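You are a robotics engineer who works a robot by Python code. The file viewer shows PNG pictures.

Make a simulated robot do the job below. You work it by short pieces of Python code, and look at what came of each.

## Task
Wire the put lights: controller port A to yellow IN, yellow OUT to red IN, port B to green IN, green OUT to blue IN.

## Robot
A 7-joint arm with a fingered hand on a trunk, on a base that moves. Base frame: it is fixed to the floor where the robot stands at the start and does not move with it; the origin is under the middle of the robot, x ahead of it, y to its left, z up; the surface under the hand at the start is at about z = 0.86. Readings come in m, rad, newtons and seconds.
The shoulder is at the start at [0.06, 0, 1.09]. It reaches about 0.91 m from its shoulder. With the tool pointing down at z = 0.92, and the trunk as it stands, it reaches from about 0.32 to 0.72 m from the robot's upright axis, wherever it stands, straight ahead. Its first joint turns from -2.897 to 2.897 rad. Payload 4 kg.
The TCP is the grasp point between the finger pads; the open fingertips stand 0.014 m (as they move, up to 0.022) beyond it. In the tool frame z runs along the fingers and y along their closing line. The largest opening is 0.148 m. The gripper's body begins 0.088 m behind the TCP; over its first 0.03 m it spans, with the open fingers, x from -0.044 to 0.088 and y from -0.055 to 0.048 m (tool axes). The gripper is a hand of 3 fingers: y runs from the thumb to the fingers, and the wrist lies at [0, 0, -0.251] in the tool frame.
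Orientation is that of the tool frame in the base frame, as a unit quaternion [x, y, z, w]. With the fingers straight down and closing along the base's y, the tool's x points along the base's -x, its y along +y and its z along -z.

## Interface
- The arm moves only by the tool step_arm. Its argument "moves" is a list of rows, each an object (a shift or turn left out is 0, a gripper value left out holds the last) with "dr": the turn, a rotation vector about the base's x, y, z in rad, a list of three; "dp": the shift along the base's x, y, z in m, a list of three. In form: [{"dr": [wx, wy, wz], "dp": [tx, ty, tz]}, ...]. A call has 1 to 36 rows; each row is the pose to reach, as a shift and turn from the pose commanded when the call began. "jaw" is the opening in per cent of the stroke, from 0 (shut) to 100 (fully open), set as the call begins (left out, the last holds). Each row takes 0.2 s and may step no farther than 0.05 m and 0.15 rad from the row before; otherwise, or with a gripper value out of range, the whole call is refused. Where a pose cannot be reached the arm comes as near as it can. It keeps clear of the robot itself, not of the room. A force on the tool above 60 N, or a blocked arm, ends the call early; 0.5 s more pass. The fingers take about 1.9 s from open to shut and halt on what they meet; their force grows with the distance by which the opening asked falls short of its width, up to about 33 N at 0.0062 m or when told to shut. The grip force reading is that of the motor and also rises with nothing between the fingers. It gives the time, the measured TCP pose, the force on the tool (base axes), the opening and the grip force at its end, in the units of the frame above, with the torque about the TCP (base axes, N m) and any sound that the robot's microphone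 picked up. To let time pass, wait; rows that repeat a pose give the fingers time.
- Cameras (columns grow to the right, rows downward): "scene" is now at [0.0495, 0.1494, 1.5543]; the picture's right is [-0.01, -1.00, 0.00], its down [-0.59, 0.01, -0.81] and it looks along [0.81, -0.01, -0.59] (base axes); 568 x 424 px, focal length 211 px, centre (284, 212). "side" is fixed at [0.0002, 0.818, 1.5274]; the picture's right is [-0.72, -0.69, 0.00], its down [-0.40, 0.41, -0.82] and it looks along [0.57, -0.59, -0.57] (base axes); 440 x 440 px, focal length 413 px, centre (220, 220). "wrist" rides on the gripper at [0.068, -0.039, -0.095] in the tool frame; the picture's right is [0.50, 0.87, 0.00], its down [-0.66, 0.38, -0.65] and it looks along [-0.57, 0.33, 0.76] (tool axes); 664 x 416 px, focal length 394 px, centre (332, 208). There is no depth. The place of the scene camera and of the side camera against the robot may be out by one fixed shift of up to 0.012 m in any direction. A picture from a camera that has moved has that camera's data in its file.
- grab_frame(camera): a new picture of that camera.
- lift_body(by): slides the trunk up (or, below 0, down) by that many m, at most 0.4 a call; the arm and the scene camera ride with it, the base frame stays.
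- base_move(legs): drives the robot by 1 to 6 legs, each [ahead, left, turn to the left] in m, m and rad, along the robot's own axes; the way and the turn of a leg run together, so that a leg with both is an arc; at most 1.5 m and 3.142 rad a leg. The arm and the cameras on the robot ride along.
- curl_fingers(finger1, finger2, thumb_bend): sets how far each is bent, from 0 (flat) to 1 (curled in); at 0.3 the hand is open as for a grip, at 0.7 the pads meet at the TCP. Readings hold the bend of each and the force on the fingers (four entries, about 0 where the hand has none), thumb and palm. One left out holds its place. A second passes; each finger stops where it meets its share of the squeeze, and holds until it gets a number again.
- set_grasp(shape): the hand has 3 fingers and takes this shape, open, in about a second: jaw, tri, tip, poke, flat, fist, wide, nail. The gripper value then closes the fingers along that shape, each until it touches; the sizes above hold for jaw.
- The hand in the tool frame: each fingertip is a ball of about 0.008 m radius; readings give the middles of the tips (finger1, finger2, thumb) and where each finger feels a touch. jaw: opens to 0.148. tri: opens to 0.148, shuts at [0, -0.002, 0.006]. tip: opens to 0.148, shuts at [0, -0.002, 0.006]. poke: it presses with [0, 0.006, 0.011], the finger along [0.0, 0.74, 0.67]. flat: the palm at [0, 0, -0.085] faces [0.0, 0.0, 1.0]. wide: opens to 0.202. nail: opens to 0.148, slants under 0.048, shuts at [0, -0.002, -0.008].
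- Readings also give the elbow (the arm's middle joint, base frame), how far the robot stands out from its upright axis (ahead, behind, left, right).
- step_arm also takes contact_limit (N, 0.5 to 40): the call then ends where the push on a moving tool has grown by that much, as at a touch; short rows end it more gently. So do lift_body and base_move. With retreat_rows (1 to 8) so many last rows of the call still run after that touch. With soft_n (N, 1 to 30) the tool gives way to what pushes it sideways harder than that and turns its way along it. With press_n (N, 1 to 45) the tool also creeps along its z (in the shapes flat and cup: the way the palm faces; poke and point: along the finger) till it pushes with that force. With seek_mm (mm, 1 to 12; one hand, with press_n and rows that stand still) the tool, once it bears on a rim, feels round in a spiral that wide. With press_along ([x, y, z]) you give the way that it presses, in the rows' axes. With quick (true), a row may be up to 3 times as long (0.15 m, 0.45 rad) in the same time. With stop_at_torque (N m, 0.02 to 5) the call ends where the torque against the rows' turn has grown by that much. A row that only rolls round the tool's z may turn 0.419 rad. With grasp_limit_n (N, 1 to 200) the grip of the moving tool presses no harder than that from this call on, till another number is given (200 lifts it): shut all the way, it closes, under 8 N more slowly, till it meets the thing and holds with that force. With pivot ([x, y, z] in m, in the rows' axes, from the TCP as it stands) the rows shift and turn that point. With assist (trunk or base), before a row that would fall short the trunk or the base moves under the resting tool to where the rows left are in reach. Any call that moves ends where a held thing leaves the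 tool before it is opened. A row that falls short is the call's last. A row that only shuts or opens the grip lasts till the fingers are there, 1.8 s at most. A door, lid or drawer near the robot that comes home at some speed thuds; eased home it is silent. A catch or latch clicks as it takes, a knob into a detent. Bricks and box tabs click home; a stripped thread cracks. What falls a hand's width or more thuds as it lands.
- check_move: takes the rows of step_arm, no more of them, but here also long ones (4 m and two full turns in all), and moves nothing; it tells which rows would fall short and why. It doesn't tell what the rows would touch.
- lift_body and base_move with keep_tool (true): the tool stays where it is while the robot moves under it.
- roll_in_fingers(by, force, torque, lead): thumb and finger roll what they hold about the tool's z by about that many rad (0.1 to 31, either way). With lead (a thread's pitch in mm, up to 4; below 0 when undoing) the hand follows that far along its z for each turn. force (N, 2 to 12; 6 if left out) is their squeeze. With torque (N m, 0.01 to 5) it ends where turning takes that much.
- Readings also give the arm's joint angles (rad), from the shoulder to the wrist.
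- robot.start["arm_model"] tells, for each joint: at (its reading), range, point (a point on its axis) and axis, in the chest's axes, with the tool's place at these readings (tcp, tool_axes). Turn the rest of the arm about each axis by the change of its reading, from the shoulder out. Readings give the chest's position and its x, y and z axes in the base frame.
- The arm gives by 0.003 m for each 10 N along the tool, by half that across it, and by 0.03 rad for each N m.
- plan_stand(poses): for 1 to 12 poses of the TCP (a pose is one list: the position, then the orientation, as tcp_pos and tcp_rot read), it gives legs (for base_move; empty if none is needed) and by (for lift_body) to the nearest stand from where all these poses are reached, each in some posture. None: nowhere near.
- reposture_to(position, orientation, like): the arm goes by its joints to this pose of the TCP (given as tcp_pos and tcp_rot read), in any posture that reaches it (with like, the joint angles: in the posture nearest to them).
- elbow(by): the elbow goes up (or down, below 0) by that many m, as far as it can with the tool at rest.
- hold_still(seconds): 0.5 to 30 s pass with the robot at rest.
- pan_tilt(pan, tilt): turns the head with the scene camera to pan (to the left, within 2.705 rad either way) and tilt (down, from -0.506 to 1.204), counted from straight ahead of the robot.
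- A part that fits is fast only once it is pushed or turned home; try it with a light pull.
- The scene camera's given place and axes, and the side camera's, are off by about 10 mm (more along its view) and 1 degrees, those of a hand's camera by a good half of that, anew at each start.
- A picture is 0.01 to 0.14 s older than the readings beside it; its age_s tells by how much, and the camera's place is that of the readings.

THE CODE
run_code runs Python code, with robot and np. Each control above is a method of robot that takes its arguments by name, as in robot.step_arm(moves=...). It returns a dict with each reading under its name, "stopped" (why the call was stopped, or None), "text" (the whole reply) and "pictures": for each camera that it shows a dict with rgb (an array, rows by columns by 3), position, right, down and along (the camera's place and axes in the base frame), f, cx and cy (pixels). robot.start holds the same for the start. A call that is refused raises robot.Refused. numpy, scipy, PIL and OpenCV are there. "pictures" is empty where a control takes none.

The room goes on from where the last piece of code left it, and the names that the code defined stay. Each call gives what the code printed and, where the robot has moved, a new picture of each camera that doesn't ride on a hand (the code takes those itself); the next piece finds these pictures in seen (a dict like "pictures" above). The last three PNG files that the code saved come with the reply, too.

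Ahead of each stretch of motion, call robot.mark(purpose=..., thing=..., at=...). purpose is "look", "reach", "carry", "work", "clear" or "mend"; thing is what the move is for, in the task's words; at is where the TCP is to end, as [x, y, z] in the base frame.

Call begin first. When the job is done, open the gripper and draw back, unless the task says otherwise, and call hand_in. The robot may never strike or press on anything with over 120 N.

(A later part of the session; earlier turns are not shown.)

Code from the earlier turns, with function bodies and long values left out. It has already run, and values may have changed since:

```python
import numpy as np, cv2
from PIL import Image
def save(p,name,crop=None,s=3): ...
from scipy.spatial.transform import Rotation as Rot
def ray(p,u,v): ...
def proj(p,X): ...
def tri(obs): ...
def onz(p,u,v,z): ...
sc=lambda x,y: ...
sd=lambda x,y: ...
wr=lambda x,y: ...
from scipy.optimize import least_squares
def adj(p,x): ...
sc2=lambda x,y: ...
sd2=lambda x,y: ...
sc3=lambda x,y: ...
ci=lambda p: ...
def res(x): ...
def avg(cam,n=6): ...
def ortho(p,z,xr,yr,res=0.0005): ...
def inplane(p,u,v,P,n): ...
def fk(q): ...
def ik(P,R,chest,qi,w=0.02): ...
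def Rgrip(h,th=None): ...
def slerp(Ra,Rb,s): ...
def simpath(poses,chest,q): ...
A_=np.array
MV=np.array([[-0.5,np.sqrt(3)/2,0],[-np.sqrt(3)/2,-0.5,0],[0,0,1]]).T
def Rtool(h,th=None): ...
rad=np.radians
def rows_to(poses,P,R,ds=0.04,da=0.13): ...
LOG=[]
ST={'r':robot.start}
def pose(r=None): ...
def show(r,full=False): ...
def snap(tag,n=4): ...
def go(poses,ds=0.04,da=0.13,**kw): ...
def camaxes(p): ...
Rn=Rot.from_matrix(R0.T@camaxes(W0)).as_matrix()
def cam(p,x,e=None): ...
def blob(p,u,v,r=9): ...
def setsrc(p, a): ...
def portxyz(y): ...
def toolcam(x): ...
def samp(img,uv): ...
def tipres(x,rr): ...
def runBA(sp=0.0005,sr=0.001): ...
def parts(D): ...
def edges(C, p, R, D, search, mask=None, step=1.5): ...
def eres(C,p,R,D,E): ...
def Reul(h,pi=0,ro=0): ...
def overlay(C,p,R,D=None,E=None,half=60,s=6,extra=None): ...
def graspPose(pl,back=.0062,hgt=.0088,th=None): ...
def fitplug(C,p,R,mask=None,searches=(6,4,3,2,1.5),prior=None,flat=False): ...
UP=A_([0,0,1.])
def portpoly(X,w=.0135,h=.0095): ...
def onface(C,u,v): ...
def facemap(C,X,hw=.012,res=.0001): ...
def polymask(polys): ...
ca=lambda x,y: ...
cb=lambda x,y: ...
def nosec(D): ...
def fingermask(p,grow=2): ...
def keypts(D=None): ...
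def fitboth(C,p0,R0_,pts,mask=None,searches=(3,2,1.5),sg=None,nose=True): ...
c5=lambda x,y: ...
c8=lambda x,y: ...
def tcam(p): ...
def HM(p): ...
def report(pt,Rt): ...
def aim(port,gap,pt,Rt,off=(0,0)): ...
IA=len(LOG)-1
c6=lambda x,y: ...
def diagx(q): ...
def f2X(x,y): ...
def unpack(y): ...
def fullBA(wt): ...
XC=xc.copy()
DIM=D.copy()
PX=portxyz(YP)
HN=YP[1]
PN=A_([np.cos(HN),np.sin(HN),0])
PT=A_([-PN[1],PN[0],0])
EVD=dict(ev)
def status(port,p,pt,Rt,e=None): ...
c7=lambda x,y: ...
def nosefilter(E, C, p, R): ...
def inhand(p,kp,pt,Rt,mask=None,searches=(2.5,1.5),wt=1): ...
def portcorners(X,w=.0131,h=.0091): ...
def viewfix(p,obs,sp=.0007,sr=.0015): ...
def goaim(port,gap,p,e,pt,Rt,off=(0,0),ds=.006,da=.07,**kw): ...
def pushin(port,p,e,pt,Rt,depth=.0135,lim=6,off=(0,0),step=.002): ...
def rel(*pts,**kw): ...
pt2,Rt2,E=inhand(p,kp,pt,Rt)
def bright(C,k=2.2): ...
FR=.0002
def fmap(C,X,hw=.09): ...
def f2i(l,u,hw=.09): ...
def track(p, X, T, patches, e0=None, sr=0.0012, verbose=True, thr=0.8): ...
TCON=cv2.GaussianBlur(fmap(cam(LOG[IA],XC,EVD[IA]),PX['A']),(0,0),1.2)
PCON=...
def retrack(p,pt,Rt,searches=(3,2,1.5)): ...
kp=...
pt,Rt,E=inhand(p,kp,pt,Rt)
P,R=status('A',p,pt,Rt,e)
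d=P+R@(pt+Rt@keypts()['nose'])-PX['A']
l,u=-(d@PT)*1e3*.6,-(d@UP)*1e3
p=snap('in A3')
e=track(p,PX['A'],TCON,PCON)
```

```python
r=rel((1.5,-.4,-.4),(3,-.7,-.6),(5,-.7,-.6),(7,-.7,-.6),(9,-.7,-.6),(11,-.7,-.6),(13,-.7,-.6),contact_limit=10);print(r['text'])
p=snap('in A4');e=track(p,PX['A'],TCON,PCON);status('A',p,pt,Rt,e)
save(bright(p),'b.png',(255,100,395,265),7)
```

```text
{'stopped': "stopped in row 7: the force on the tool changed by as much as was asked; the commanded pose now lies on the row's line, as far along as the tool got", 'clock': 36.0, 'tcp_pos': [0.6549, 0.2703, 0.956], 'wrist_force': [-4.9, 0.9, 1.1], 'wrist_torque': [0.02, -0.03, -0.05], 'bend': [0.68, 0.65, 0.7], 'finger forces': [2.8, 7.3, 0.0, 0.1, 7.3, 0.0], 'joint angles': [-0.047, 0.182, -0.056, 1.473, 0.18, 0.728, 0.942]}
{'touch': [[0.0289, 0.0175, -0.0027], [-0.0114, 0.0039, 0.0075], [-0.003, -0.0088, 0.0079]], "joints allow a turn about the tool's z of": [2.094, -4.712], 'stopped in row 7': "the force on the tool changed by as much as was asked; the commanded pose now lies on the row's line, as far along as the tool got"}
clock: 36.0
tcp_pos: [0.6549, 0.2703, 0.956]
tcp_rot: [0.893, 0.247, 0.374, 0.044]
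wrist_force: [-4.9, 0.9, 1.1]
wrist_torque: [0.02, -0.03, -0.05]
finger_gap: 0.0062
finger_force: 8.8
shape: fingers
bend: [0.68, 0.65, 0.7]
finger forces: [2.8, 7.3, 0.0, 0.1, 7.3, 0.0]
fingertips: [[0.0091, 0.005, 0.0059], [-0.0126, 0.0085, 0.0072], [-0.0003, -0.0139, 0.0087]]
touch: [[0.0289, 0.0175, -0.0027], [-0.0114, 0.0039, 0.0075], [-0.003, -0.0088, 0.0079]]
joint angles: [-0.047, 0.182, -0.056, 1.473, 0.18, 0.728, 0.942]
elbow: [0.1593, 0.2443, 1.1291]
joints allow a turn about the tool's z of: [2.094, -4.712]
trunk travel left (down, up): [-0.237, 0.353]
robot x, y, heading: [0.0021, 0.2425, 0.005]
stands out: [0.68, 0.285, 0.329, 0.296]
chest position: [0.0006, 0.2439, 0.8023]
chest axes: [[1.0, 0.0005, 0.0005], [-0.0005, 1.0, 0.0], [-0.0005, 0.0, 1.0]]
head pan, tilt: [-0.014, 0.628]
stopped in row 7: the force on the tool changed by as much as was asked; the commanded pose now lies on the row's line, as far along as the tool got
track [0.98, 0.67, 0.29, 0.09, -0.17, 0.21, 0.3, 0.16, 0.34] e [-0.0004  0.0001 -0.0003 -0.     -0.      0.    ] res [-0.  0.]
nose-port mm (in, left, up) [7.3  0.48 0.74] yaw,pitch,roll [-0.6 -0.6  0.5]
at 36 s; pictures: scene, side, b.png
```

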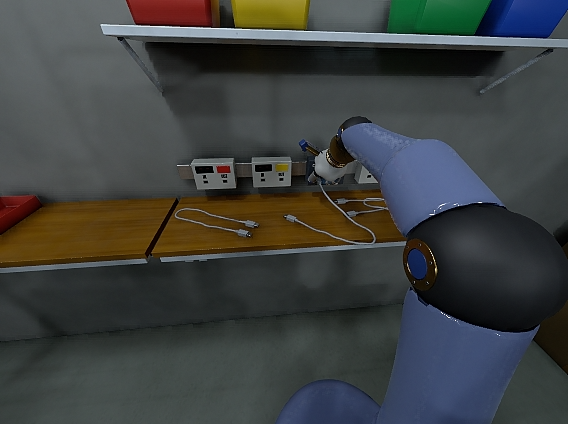

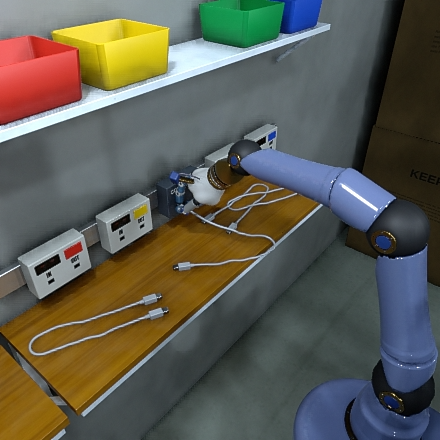

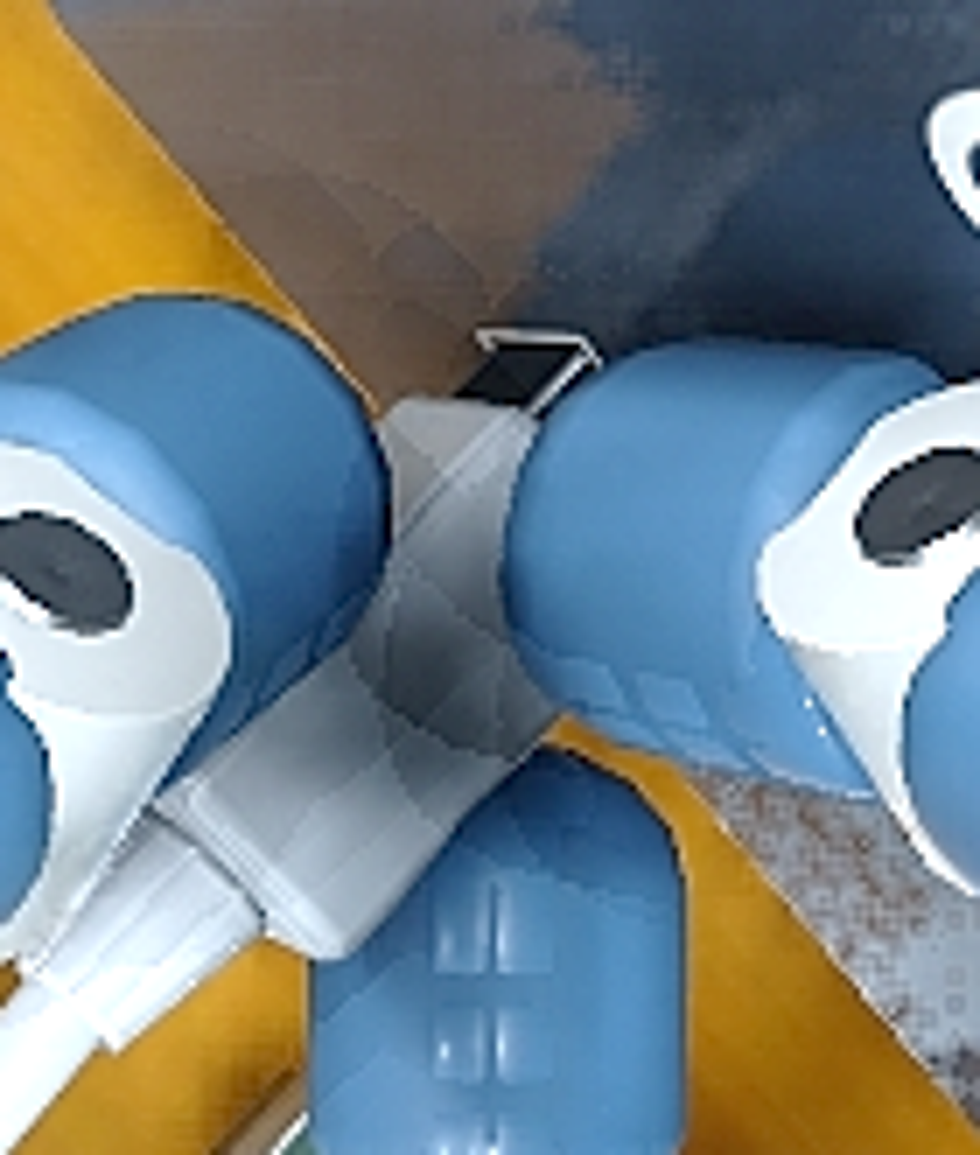

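```python
def tiltpush(seq,**kw):
    # seq: (in, left, up in mm, extra tilt in deg) about the pinch
    P,R=pose();tips=np.array(ST['r']['fingertips']);c=R@((tips[1]+tips[2])/2);rows=[]
    for a,b,u,t in seq:
        dr=-PT*rad(t);dp=(PN*a+PT*b+UP*u)/1e3+c-Rot.from_rotvec(dr).apply(c)
        rows.append({'dp':dp.tolist(),'dr':dr.tolist()})
    r=robot.step_arm(moves=rows,**kw);show(r);return r
r=tiltpush([(0,0,0,2.5),(0,0,0,5),(0,0,-.2,7.5),(.5,0,-.3,10),(1,0,-.3,12.5),(2,0,-.3,14),(3.5,0,-.3,14),(5,0,-.3,14),(6.5,0,-.3,14),(8,0,-.3,14)],contact_limit=8);print(r['text'])
p=snap('in A5');status('A',p,pt,Rt)
save(bright(p),'b.png',(255,100,395,265),7);save(p,'a.png',None,2)
```

```text
{'stopped': None, 'clock': 38.3, 'tcp_pos': [0.6577, 0.2706, 0.955], 'wrist_force': [-8.7, -0.1, 1.5], 'wrist_torque': [-0.02, 0.07, 0.0], 'bend': [0.69, 0.66, 0.7], 'finger forces': [0.0, 7.3, 0.0, 0.0, 7.2, 0.0], 'joint angles': [0.01, 0.089, 0.0, 1.74, 0.408, 0.333, 0.693]}
{'touch': [None, [-0.0099, 0.0042, 0.007], [-0.002, -0.0093, 0.0078]], "joints allow a turn about the tool's z of": [2.443, -4.887]}
clock: 38.3
tcp_pos: [0.6577, 0.2706, 0.955]
tcp_rot: [0.841, 0.238, 0.481, 0.063]
wrist_force: [-8.7, -0.1, 1.5]
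wrist_torque: [-0.02, 0.07, 0.0]
finger_gap: 0.0051
finger_force: 7.8
shape: fingers
bend: [0.69, 0.66, 0.7]
finger forces: [0.0, 7.3, 0.0, 0.0, 7.2, 0.0]
fingertips: [[0.0091, 0.005, 0.0059], [-0.0135, 0.0078, 0.0078], [0.001, -0.0133, 0.0083]]
touch: [-, [-0.0099, 0.0042, 0.007], [-0.002, -0.0093, 0.0078]]
joint angles: [0.01, 0.089, 0.0, 1.74, 0.408, 0.333, 0.693]
elbow: [0.1222, 0.2422, 1.1358]
joints allow a turn about the tool's z of: [2.443, -4.887]
trunk travel left (down, up): [-0.237, 0.353]
robot x, y, heading: [0.0019, 0.2425, 0.005]
stands out: [0.678, 0.285, 0.329, 0.296]
chest position: [-0.0008, 0.2438, 0.8016]
chest axes: [[1.0, 0.0005, 0.0008], [-0.0005, 1.0, 0.0], [-0.0008, 0.0, 1.0]]
head pan, tilt: [-0.014, 0.628]
nose-port mm (in, left, up) [12.21  0.52  7.17] yaw,pitch,roll [ -0.4 -14.4   0.4]
at 38 s; pictures: scene, side, b.png, a.png
```

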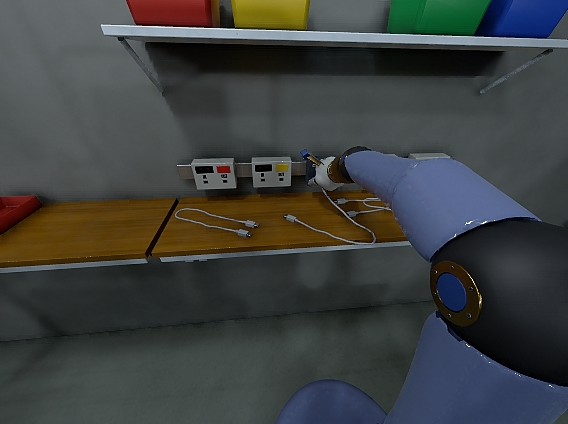

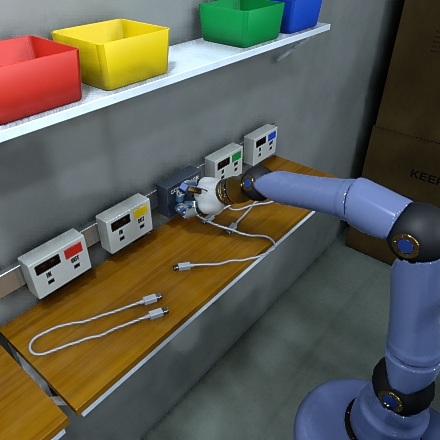

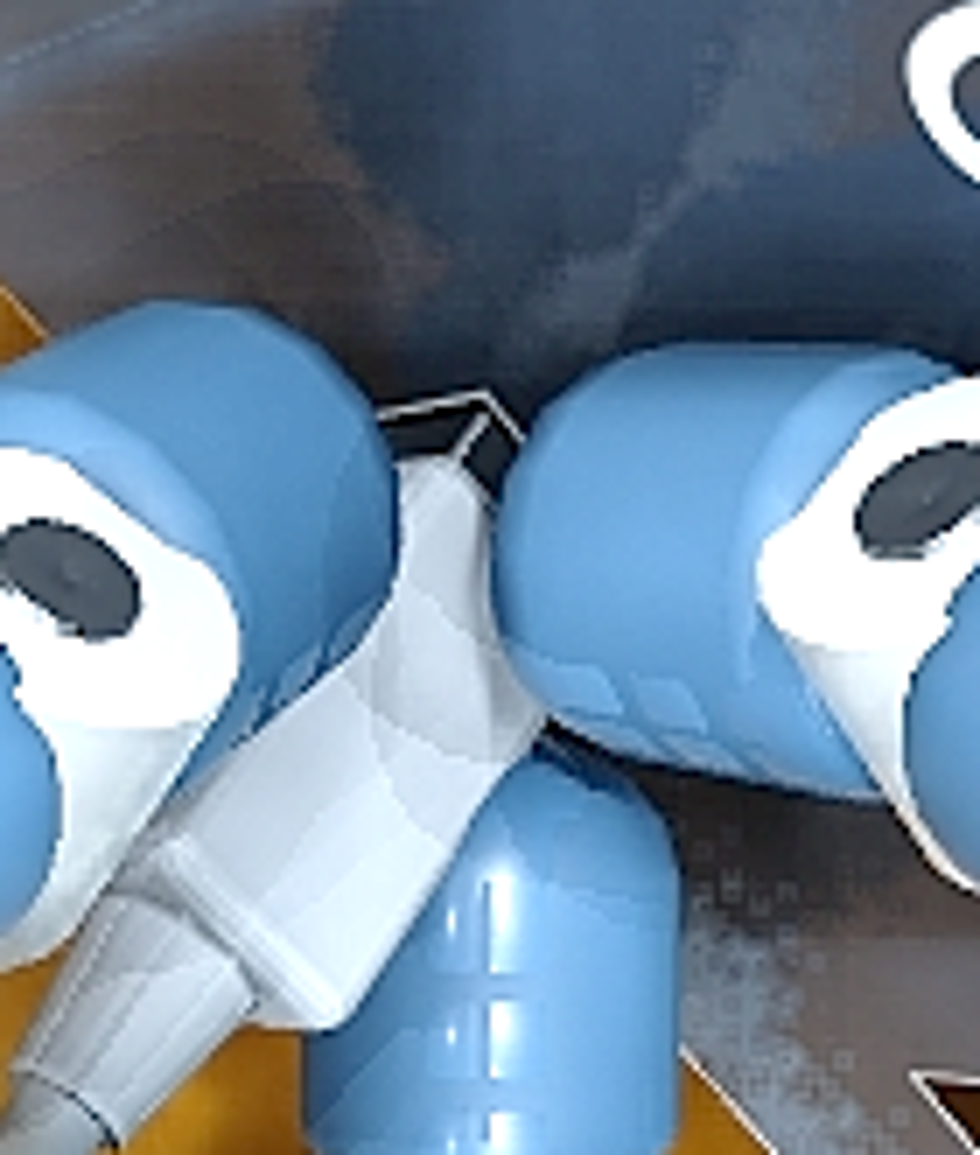

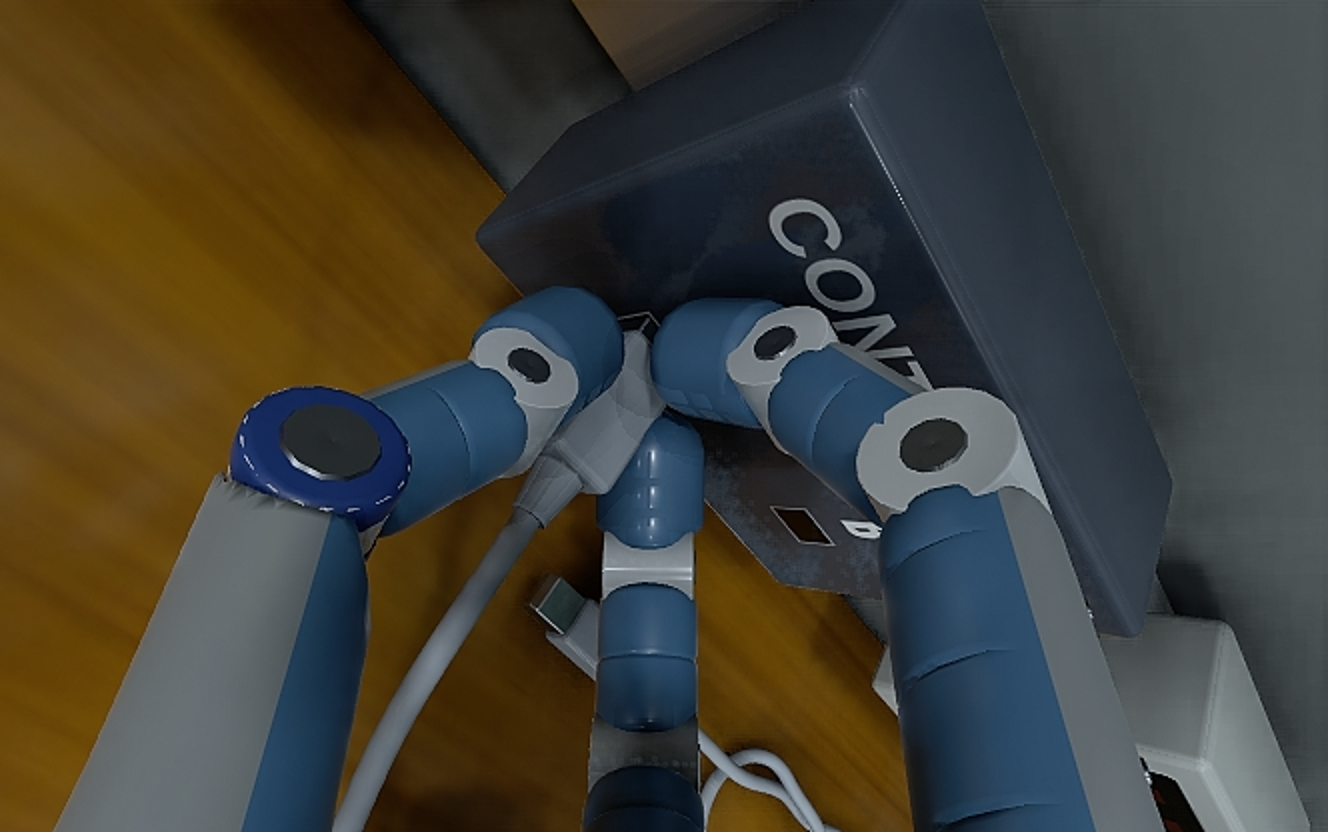

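```python
PCON2=PCON[:3]
C=cam(p,XC);uB=blob(C,401,263,r=24);print(uB,proj(C,PX['B']))
e=track(p,PX['A'],TCON,PCON2)
e=viewfix(p,[(PX['B'],A_([401.5,262.8]),.7),(portcorners(PX['A'])[1],c7(484,402),.6)]+[(PX['A']+PT*l+UP*u,proj(cam(p,XC,e),PX['A']+PT*l+UP*u),.3) for l,u,_,_ in PCON2[:2]])
kp={'ftl':c7(452,460),'rtl':c7(155,850),'rtr':c7(338,1026),'boot':c7(66,1108)}
P,R=p['P']+e[:3],Rot.from_rotvec(e[3:]).as_matrix()@Rot.from_matrix(camaxes(p)).as_matrix()@Rn.T
Cq=cam(p,XC,e)
pw,Rw,E,ee=fitboth(Cq,PX['A']-PN*.017,Reul(HN),kp,HM(p),sg=[.01,.0006,.0006,.04,.04,.04],nose=False);print(ee)
d=pw+Rw@keypts()['nose']-PX['A'];print('nose in,left,up',d@PN,d@PT,d@UP,'body gap',-(pw+Rw@A_([DIM[0]/2,0,0])-PX['A'])@PN,np.degrees(Rot.from_matrix(Reul(HN).T@Rw).as_euler('ZYX')))
report(R.T@(pw-P),R.T@Rw)
Image.fromarray(overlay(bright(Cq),pw,Rw,E=E,half=80,s=7,extra=[portcorners(PX['A'])])).save('a.png')
```

```text
(np.float64(401.21235795454544), np.float64(262.9171875), 220.0) [400.647  263.8381]
track [0.99, 0.78, 0.56] e [-0.0003 -0.0005 -0.0001  0.     -0.     -0.    ] res [0. 0.]
view fix [-0.0003 -0.0005 -0.0002  0.0007 -0.0001 -0.0002] res [-1.  -0.1  0.1 -0.6  0.   0.1  0.2  0.2]
[[-0.3, -0.3], [1.1, 0.0], [0.1, 0.7], [-0.0, 0.0]]
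nose in,left,up 0.0065635524157311 5.5440221173828734e-05 0.0009672702072052175 body gap 0.00452899426375498 [-0.6526 -2.298  -0.7023]
plug in V [0.0007 0.009  0.0057] yaw,pitch,roll deg [-0.5017  0.5279 -6.3354] nose V [ 0.0009 -0.005   0.0262]
  tip in plug frame [ 0.0111 -0.0008  0.0159]
  tip in plug frame [ 0.0025 -0.0127 -0.0016]
  tip in plug frame [0.0039 0.0125 0.0026]
  touch [ 0.0026 -0.008   0.0005]
  touch [0.0032 0.0076 0.0018]
at 38 s; pictures: a.png
```

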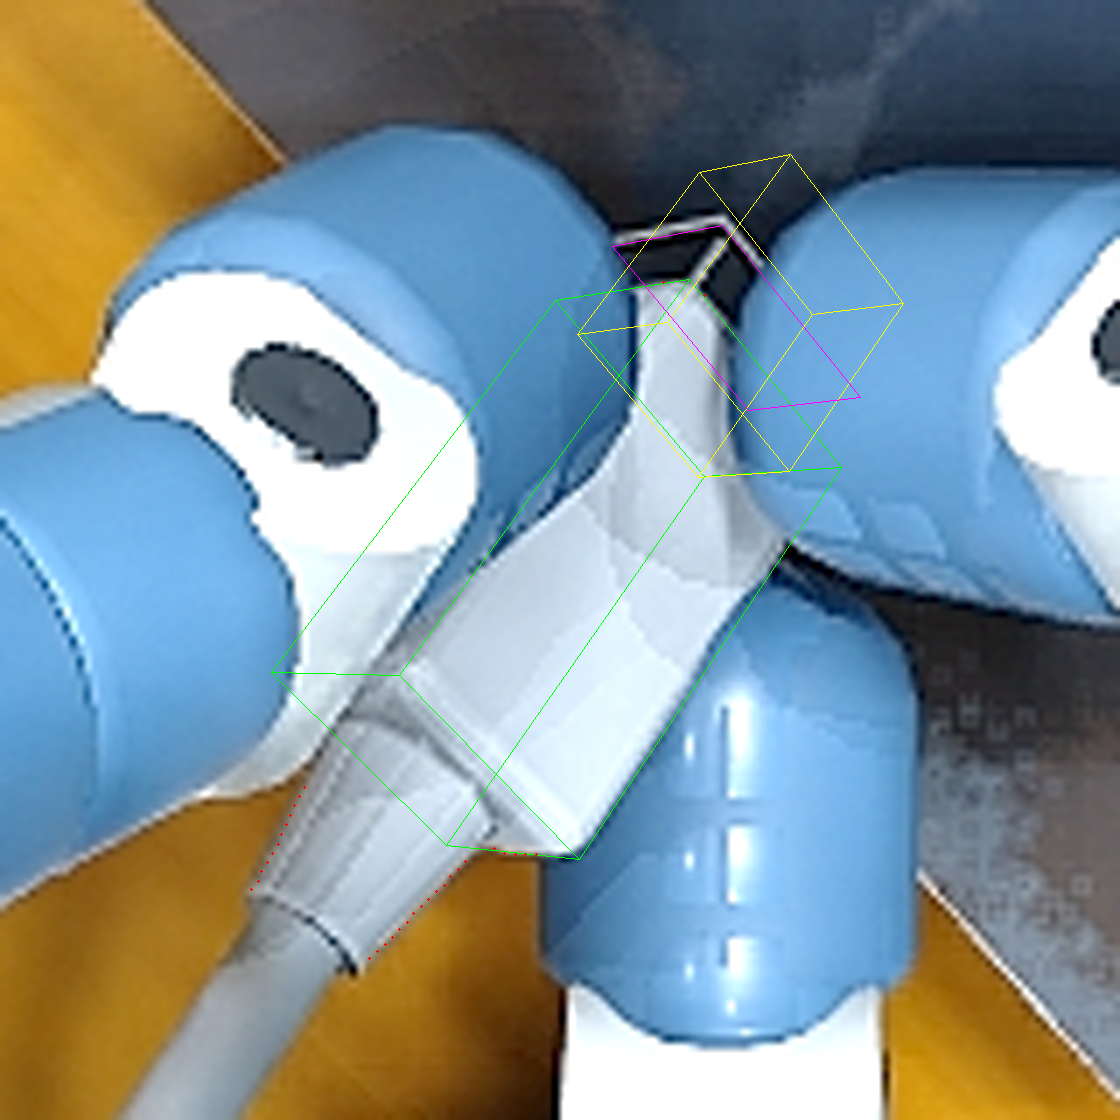

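```python
robot.mark(purpose='mend',thing='plug into controller port A',at=(pose()[0]-PN*.008).tolist())
r=rel((-2,0,0),(-4,0,0),grasp_limit_n=200)
r=robot.curl_fingers(finger2=0.62,thumb_bend=0.63);show(r);print(r['fingertips'])
p=snap('open A');save(bright(p),'a.png',(235,100,395,285),6)
```

```text
{'stopped': None, 'clock': 38.9, 'tcp_pos': [0.6569, 0.2707, 0.9555], 'wrist_force': [-3.4, -1.3, -0.6], 'wrist_torque': [-0.03, 0.04, 0.0], 'bend': [0.69, 0.66, 0.7], 'finger forces': [0.0, 7.0, 0.1, 0.0, 6.3, 0.1], 'joint angles': [0.01, 0.084, 0.0, 1.744, 0.407, 0.332, 0.696]}
{'touch': [None, [-0.009, 0.0036, 0.0071], [-0.0018, -0.0096, 0.0076]], "joints allow a turn about the tool's z of": [2.443, -3.84]}
{'stopped': None, 'clock': 40.0, 'tcp_pos': [0.658, 0.271, 0.9539], 'wrist_force': [-0.1, -0.1, 0.8], 'wrist_torque': [0.0, 0.0, -0.02], 'bend': [0.68, 0.62, 0.63], 'finger forces': [0.0, 0.0, 0.0, 0.0, 0.0, 0.1], 'joint angles': [0.01, 0.087, 0.002, 1.742, 0.412, 0.33, 0.691]}
{'mean force': [-0.72, -0.46, -0.21]}
[[0.0106, 0.0048, 0.0063], [-0.019, 0.0117, 0.0066], [-0.0002, -0.0222, 0.0057]]
at 40 s; pictures: scene, side, a.png
```

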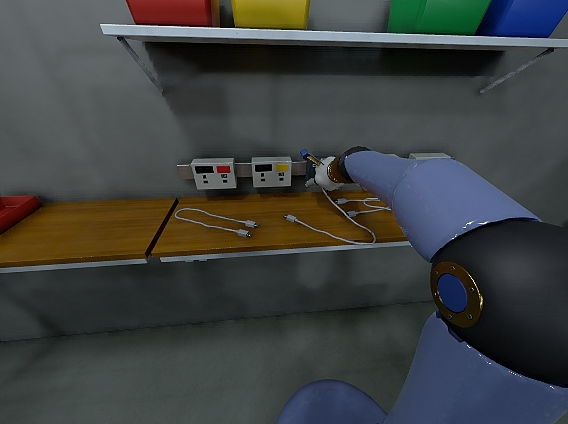

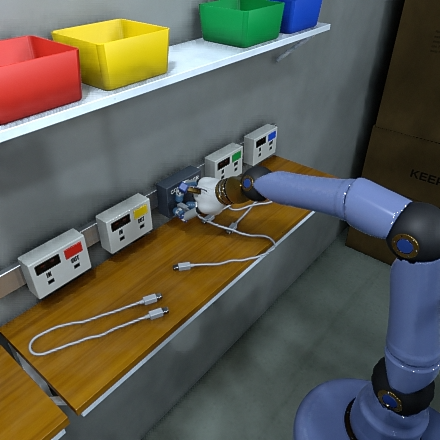

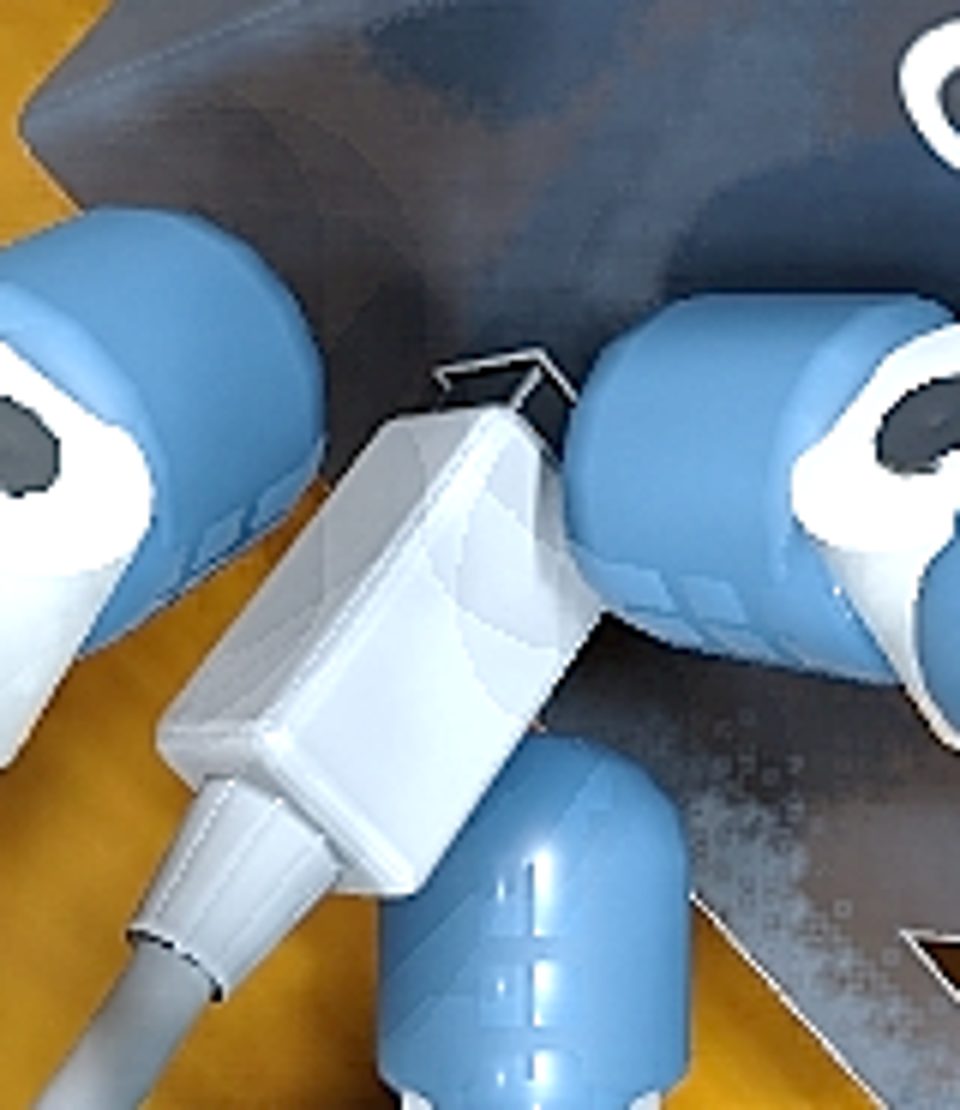

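```python
r=rel((-5,0,0),(-11,0,0))
r=robot.curl_fingers(finger2=0.78,thumb_bend=0.78);show(r);print(r['fingertips'],r['finger_force'])
p=snap('regrip A');save(bright(p),'a.png',(235,100,395,285),6)
```

```text
{'stopped': None, 'clock': 40.9, 'tcp_pos': [0.6463, 0.2702, 0.9557], 'wrist_force': [0.1, 0.7, -0.1], 'wrist_torque': [0.01, 0.01, 0.0], 'bend': [0.68, 0.62, 0.63], 'finger forces': [0.0, 0.1, 0.0, 0.0, 0.1, 0.0], 'joint angles': [0.016, 0.051, 0.003, 1.782, 0.424, 0.326, 0.675]}
{"joints allow a turn about the tool's z of": [2.269, -3.665]}
{'stopped': None, 'clock': 41.9, 'tcp_pos': [0.6441, 0.274, 0.9532], 'wrist_force': [-4.3, 6.3, -0.3], 'wrist_torque': [-0.02, 0.07, -0.06], 'bend': [0.68, 0.64, 0.7], 'finger forces': [0.1, 17.8, 0.1, 0.1, 25.3, 0.0], 'joint angles': [0.012, 0.047, 0.003, 1.789, 0.417, 0.328, 0.686]}
{'mean force': [-2.16, 2.31, 0.11], 'touch': [None, [-0.0112, 0.0119, 0.0049], [-0.0022, -0.0015, 0.0034]]}
[[0.0106, 0.0048, 0.0063], [-0.0116, 0.0158, 0.0044], [0.0, -0.0047, 0.0037]] 21.5
at 42 s; pictures: scene, side, a.png
```

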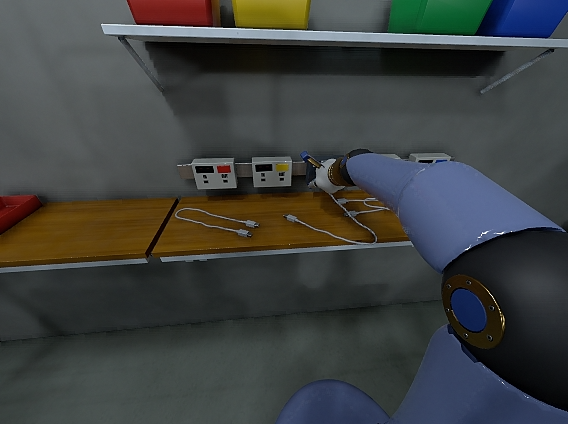

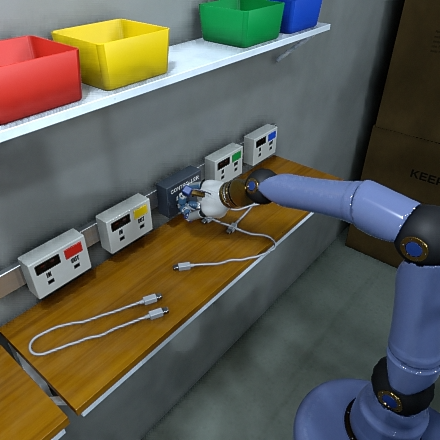

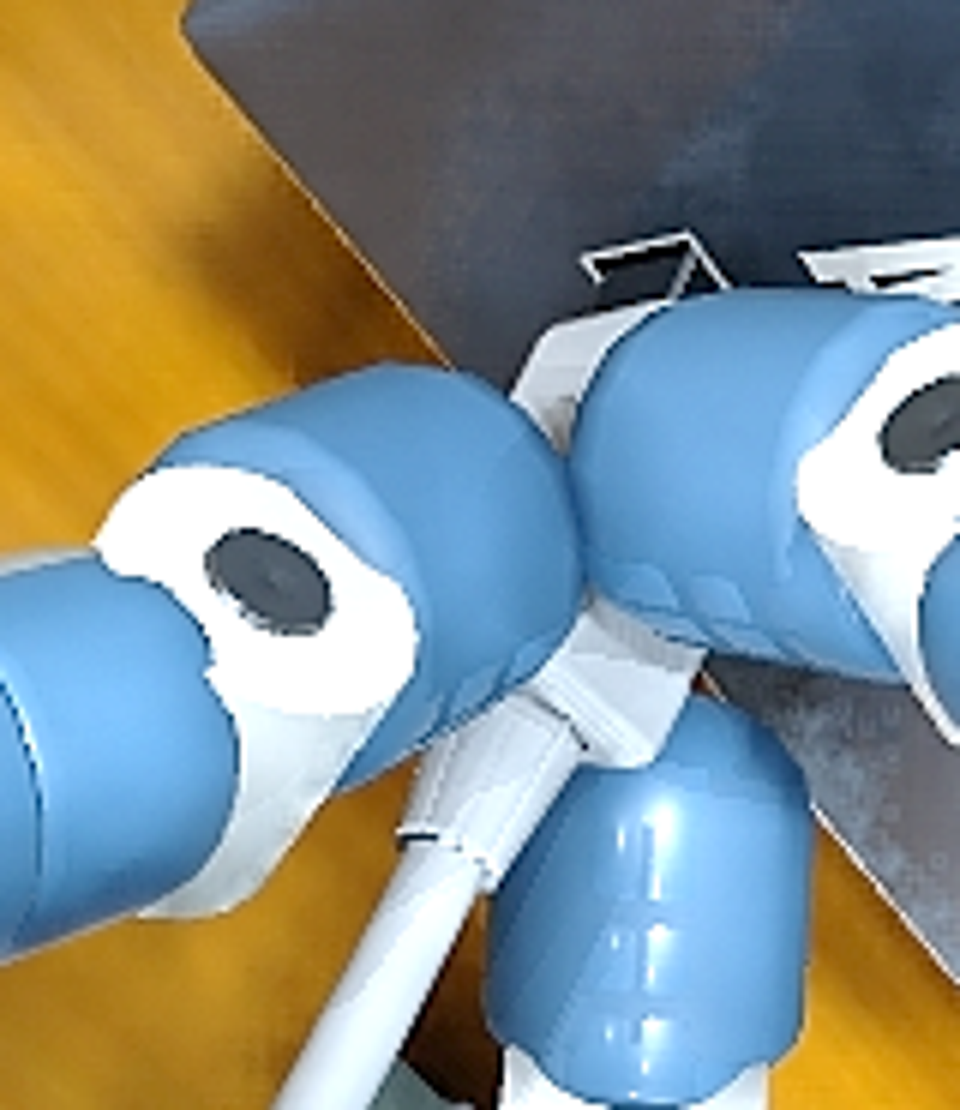

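```python
r=rel((0,2.5,0),(0,5.5,.3),(0,5.5,.3),(0,5.5,.3));print(r['fingertips'])
p=snap('relief A');save(bright(p),'a.png',(235,100,395,285),6)
```

```text
{'stopped': None, 'clock': 42.7, 'tcp_pos': [0.6446, 0.2746, 0.9515], 'wrist_force': [-6.6, 1.0, -0.1], 'wrist_torque': [-0.07, 0.11, -0.11], 'bend': [0.68, 0.64, 0.71], 'finger forces': [0.0, 19.3, 0.0, 0.0, 22.0, 0.0], 'joint angles': [-0.002, 0.049, 0.002, 1.789, 0.374, 0.321, 0.735]}
{'mean force': [-6.9, 0.79, -0.19], 'touch': [None, [-0.0111, 0.0132, 0.0051], [-0.0025, 0.0014, 0.002]], "joints allow a turn about the tool's z of": [2.269, -3.84]}
[[0.0106, 0.0048, 0.0063], [-0.0125, 0.0177, 0.0056], [0.0003, -0.0025, 0.0033]]
at 43 s; pictures: scene, side, a.png
```

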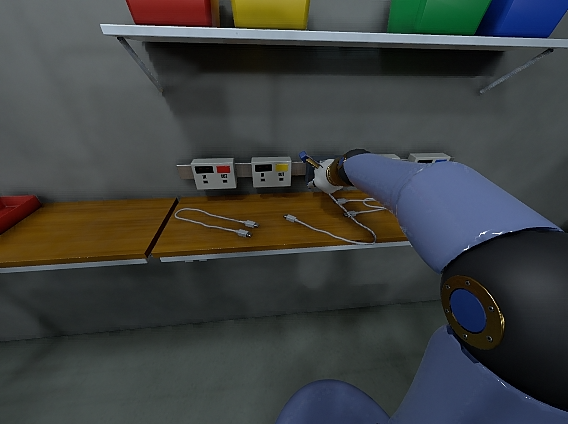

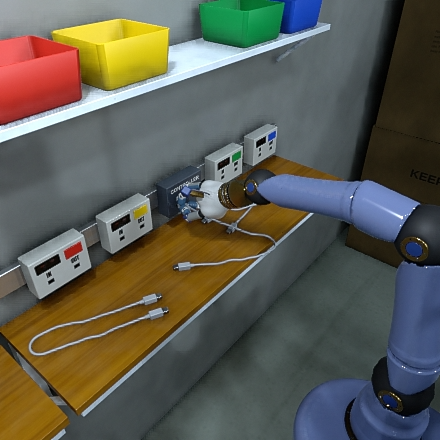

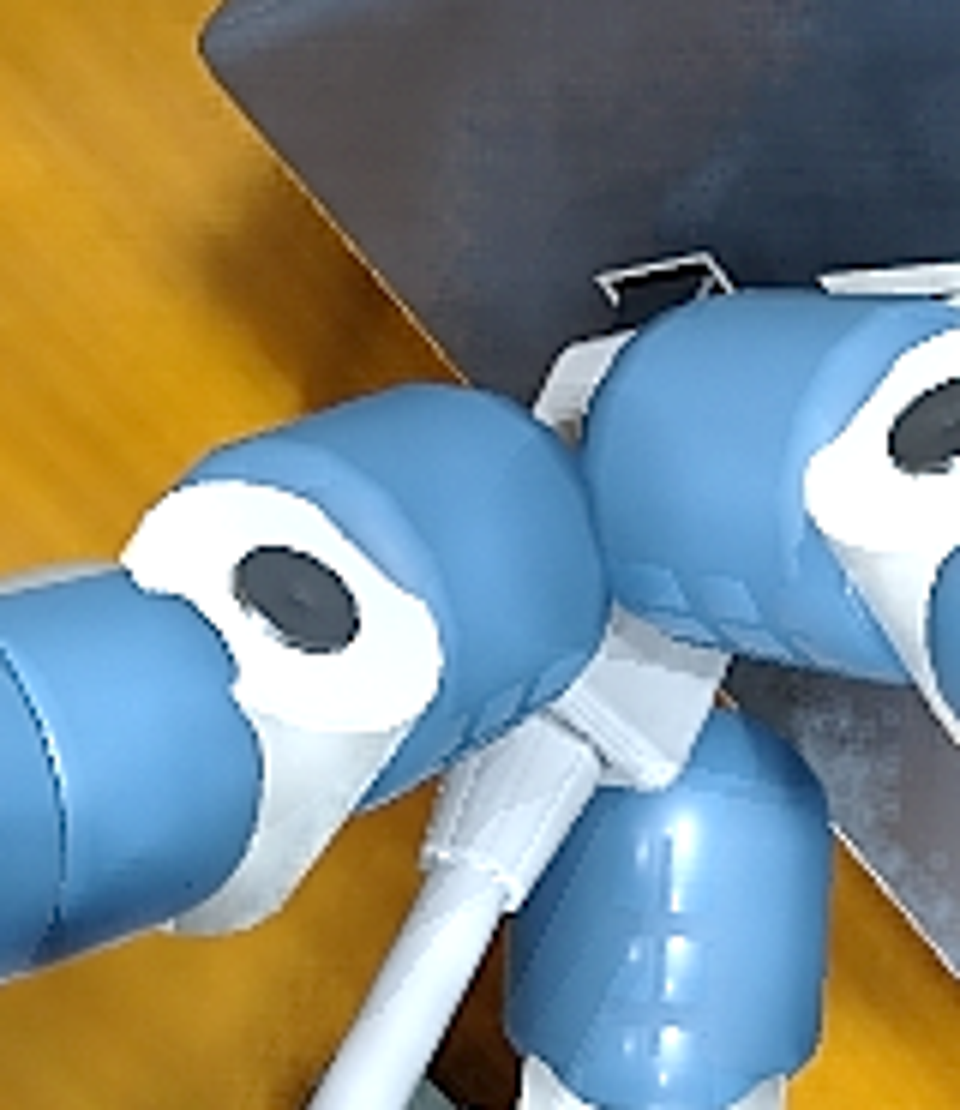

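```python
def pivrows(c,seq):
    P,R=pose();c=c-P;rows=[]
    for a,b,u,yw,pi,ro in seq:
        dr=UP*rad(yw)+PT*rad(pi)+PN*rad(ro);dp=(PN*a+PT*b+UP*u)/1e3+c-Rot.from_rotvec(dr).apply(c)
        rows.append({'dp':dp.tolist(),'dr':dr.tolist()})
    return rows
robot.mark(purpose='work',thing='plug into controller port A',at=(pose()[0]+PN*.004).tolist())
r=robot.step_arm(moves=pivrows(PX['A'],[(0,0,0,-2,0,-2),(1,0,0,-4,0,-4),(2.5,0,0,-6,0,-5),(4,0,0,-6,0,-5),(6,0,0,-6,0,-5),(8,0,0,-6,0,-5),(10,0,0,-6,0,-5)]),contact_limit=12);show(r,True)
p=snap('push A');save(bright(p),'a.png',(235,100,395,285),6)
```

```text
clock: 44.6
tcp_pos: [0.6466, 0.2786, 0.951]
tcp_rot: [0.85, 0.212, 0.464, 0.13]
wrist_force: [-6.6, 1.6, -0.1]
wrist_torque: [-0.09, 0.05, -0.07]
finger_gap: 0.0002
finger_force: 19.8
shape: fingers
bend: [0.67, 0.63, 0.73]
finger forces: [0.1, 18.4, 0.0, 0.0, 22.2, 0.1]
fingertips: [[0.011, 0.0069, 0.0059], [-0.0131, 0.0207, 0.0066], [-0.0004, 0.0003, 0.0003]]
touch: [-, [-0.0109, 0.0159, 0.0043], [-0.0024, 0.0038, 0.0023]]
joint angles: [-0.183, 0.056, -0.08, 1.784, -0.354, 0.319, 1.464]
elbow: [0.1155, 0.2501, 1.1355]
joints allow a turn about the tool's z of: [1.571, -4.538]
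trunk travel left (down, up): [-0.237, 0.353]
robot x, y, heading: [0.0021, 0.2426, 0.005]
stands out: [0.667, 0.285, 0.329, 0.296]
chest position: [-0.001, 0.2439, 0.801]
chest axes: [[1.0, 0.0007, 0.0004], [-0.0007, 1.0, -0.0003], [-0.0004, 0.0003, 1.0]]
head pan, tilt: [-0.014, 0.628]
stopped in row 7: the force on the tool changed by as much as was asked; the commanded pose now lies on the row's line, as far along as the tool got
at 45 s; pictures: scene, side, a.png
```

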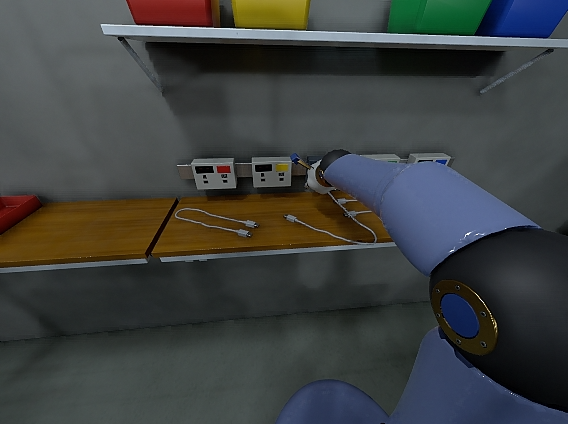

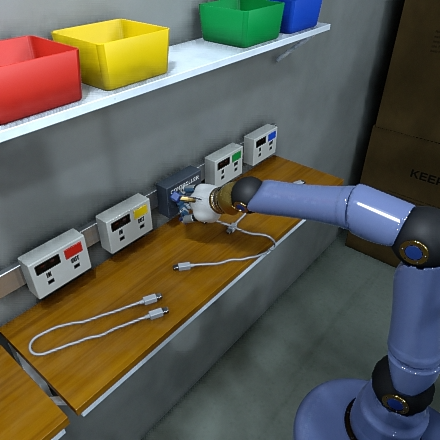

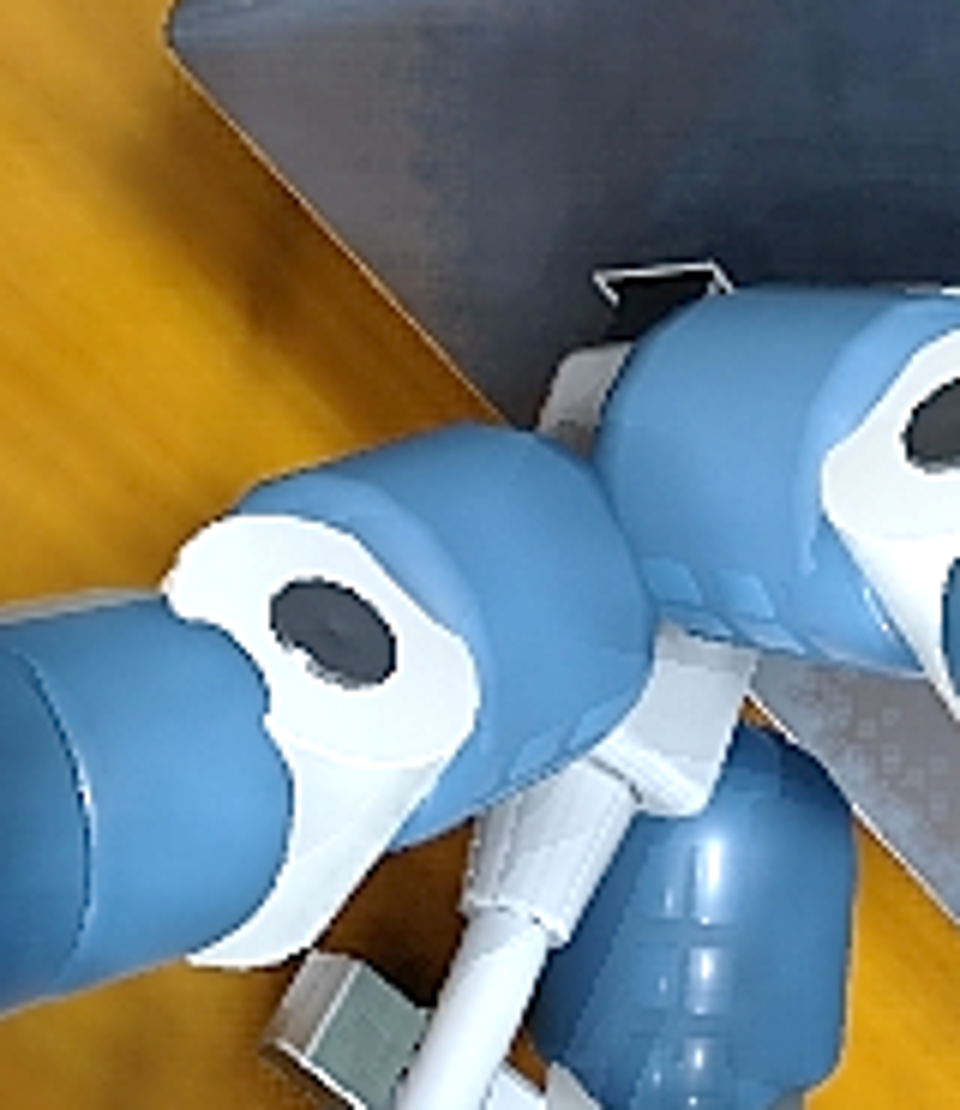

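```python
robot.mark(purpose='mend',thing='plug into controller port A',at=(pose()[0]-PN*.012).tolist())
r=robot.curl_fingers(finger2=0.61,thumb_bend=0.62);show(r);print(r['fingertips'])
p=snap('open A2');save(bright(p),'a.png',(235,100,395,285),6)
```

```text
{'stopped': None, 'clock': 45.9, 'tcp_pos': [0.6469, 0.2784, 0.9504], 'wrist_force': [0.5, -1.1, 0.6], 'wrist_torque': [-0.07, -0.02, 0.03], 'bend': [0.68, 0.61, 0.62], 'finger forces': [0.0, 2.3, 0.0, 0.1, 0.0, 0.1], 'joint angles': [-0.18, 0.059, -0.08, 1.78, -0.34, 0.314, 1.45]}
{'mean force': [-1.29, -0.18, 0.0], 'touch': [None, [-0.0185, 0.0051, 0.0062], None]}
[[0.0097, 0.0063, 0.0059], [-0.0215, 0.0104, 0.0062], [-0.0003, -0.0228, 0.0059]]
at 46 s; pictures: scene, side, a.png
```

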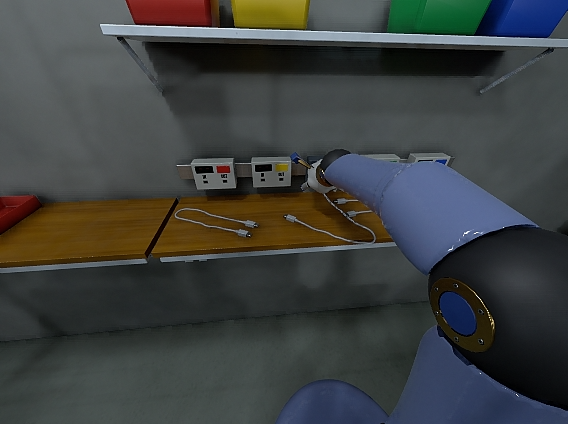

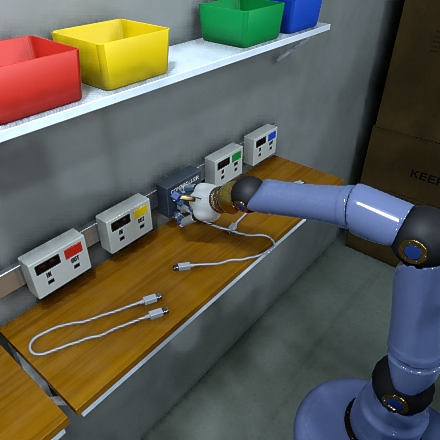

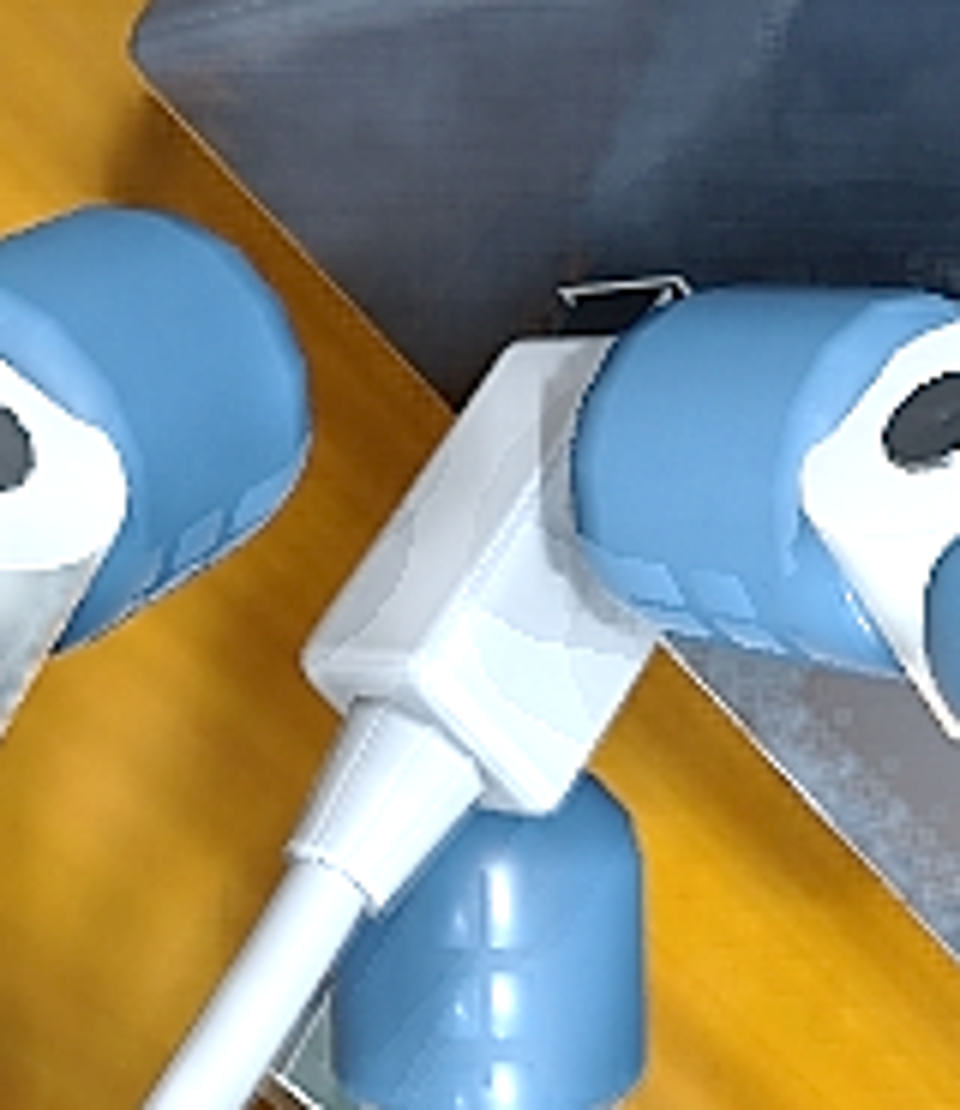

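```python
def pushpose(port,gap,th=58,back=.0075,up=0,left=0):
    R=Rtool(HN,rad(th));X=PX[port]-PN*(gap+DIM[0]+back)+UP*up+PT*left
    return X-R@(MV@A_([0,.0057,.006])),R
Pp,Rp=pushpose('A',.0047);P,R=pose()
r=go([(A_([P[0]-.001,Pp[1]+.002,(P[2]+Pp[2])/2]),slerp(R,Rp,.7)),(Pp,Rp)],ds=.006,da=.06,grasp_limit_n=6)
r=robot.curl_fingers(finger2=0.685,thumb_bend=0.685,finger1=0.665);show(r);print(r['fingertips'],Pp)
p=snap('boot A');save(bright(p),'a.png',(235,70,415,285),5)
```

```text
{'stopped': None, 'clock': 47.6, 'tcp_pos': [0.6355, 0.2684, 0.9549], 'wrist_force': [-0.5, -1.3, 0.0], 'wrist_torque': [0.03, 0.0, -0.01], 'bend': [0.68, 0.61, 0.62], 'finger forces': [0.0, 0.0, 0.1, 0.0, 0.1, 0.0], 'joint angles': [-0.035, 0.016, -0.017, 1.82, 0.183, 0.3, 0.843]}
{"joints allow a turn about the tool's z of": [2.094, -3.84]}
{'stopped': None, 'clock': 48.8, 'tcp_pos': [0.6355, 0.2685, 0.9547], 'wrist_force': [-0.7, 0.0, 0.0], 'wrist_torque': [0.01, 0.01, 0.0], 'bend': [0.66, 0.64, 0.67], 'finger forces': [0.0, 0.0, 0.0, 0.1, 0.2, 0.1], 'joint angles': [-0.037, 0.017, -0.017, 1.82, 0.182, 0.3, 0.845]}
{'mean force': [0.13, 0.08, -0.01]}
[[0.0122, 0.0086, 0.0056], [-0.0167, 0.0097, 0.0071], [0.0003, -0.0137, 0.0065]] [0.6341 0.2683 0.9522]
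at 49 s; pictures: scene, side, a.png
```

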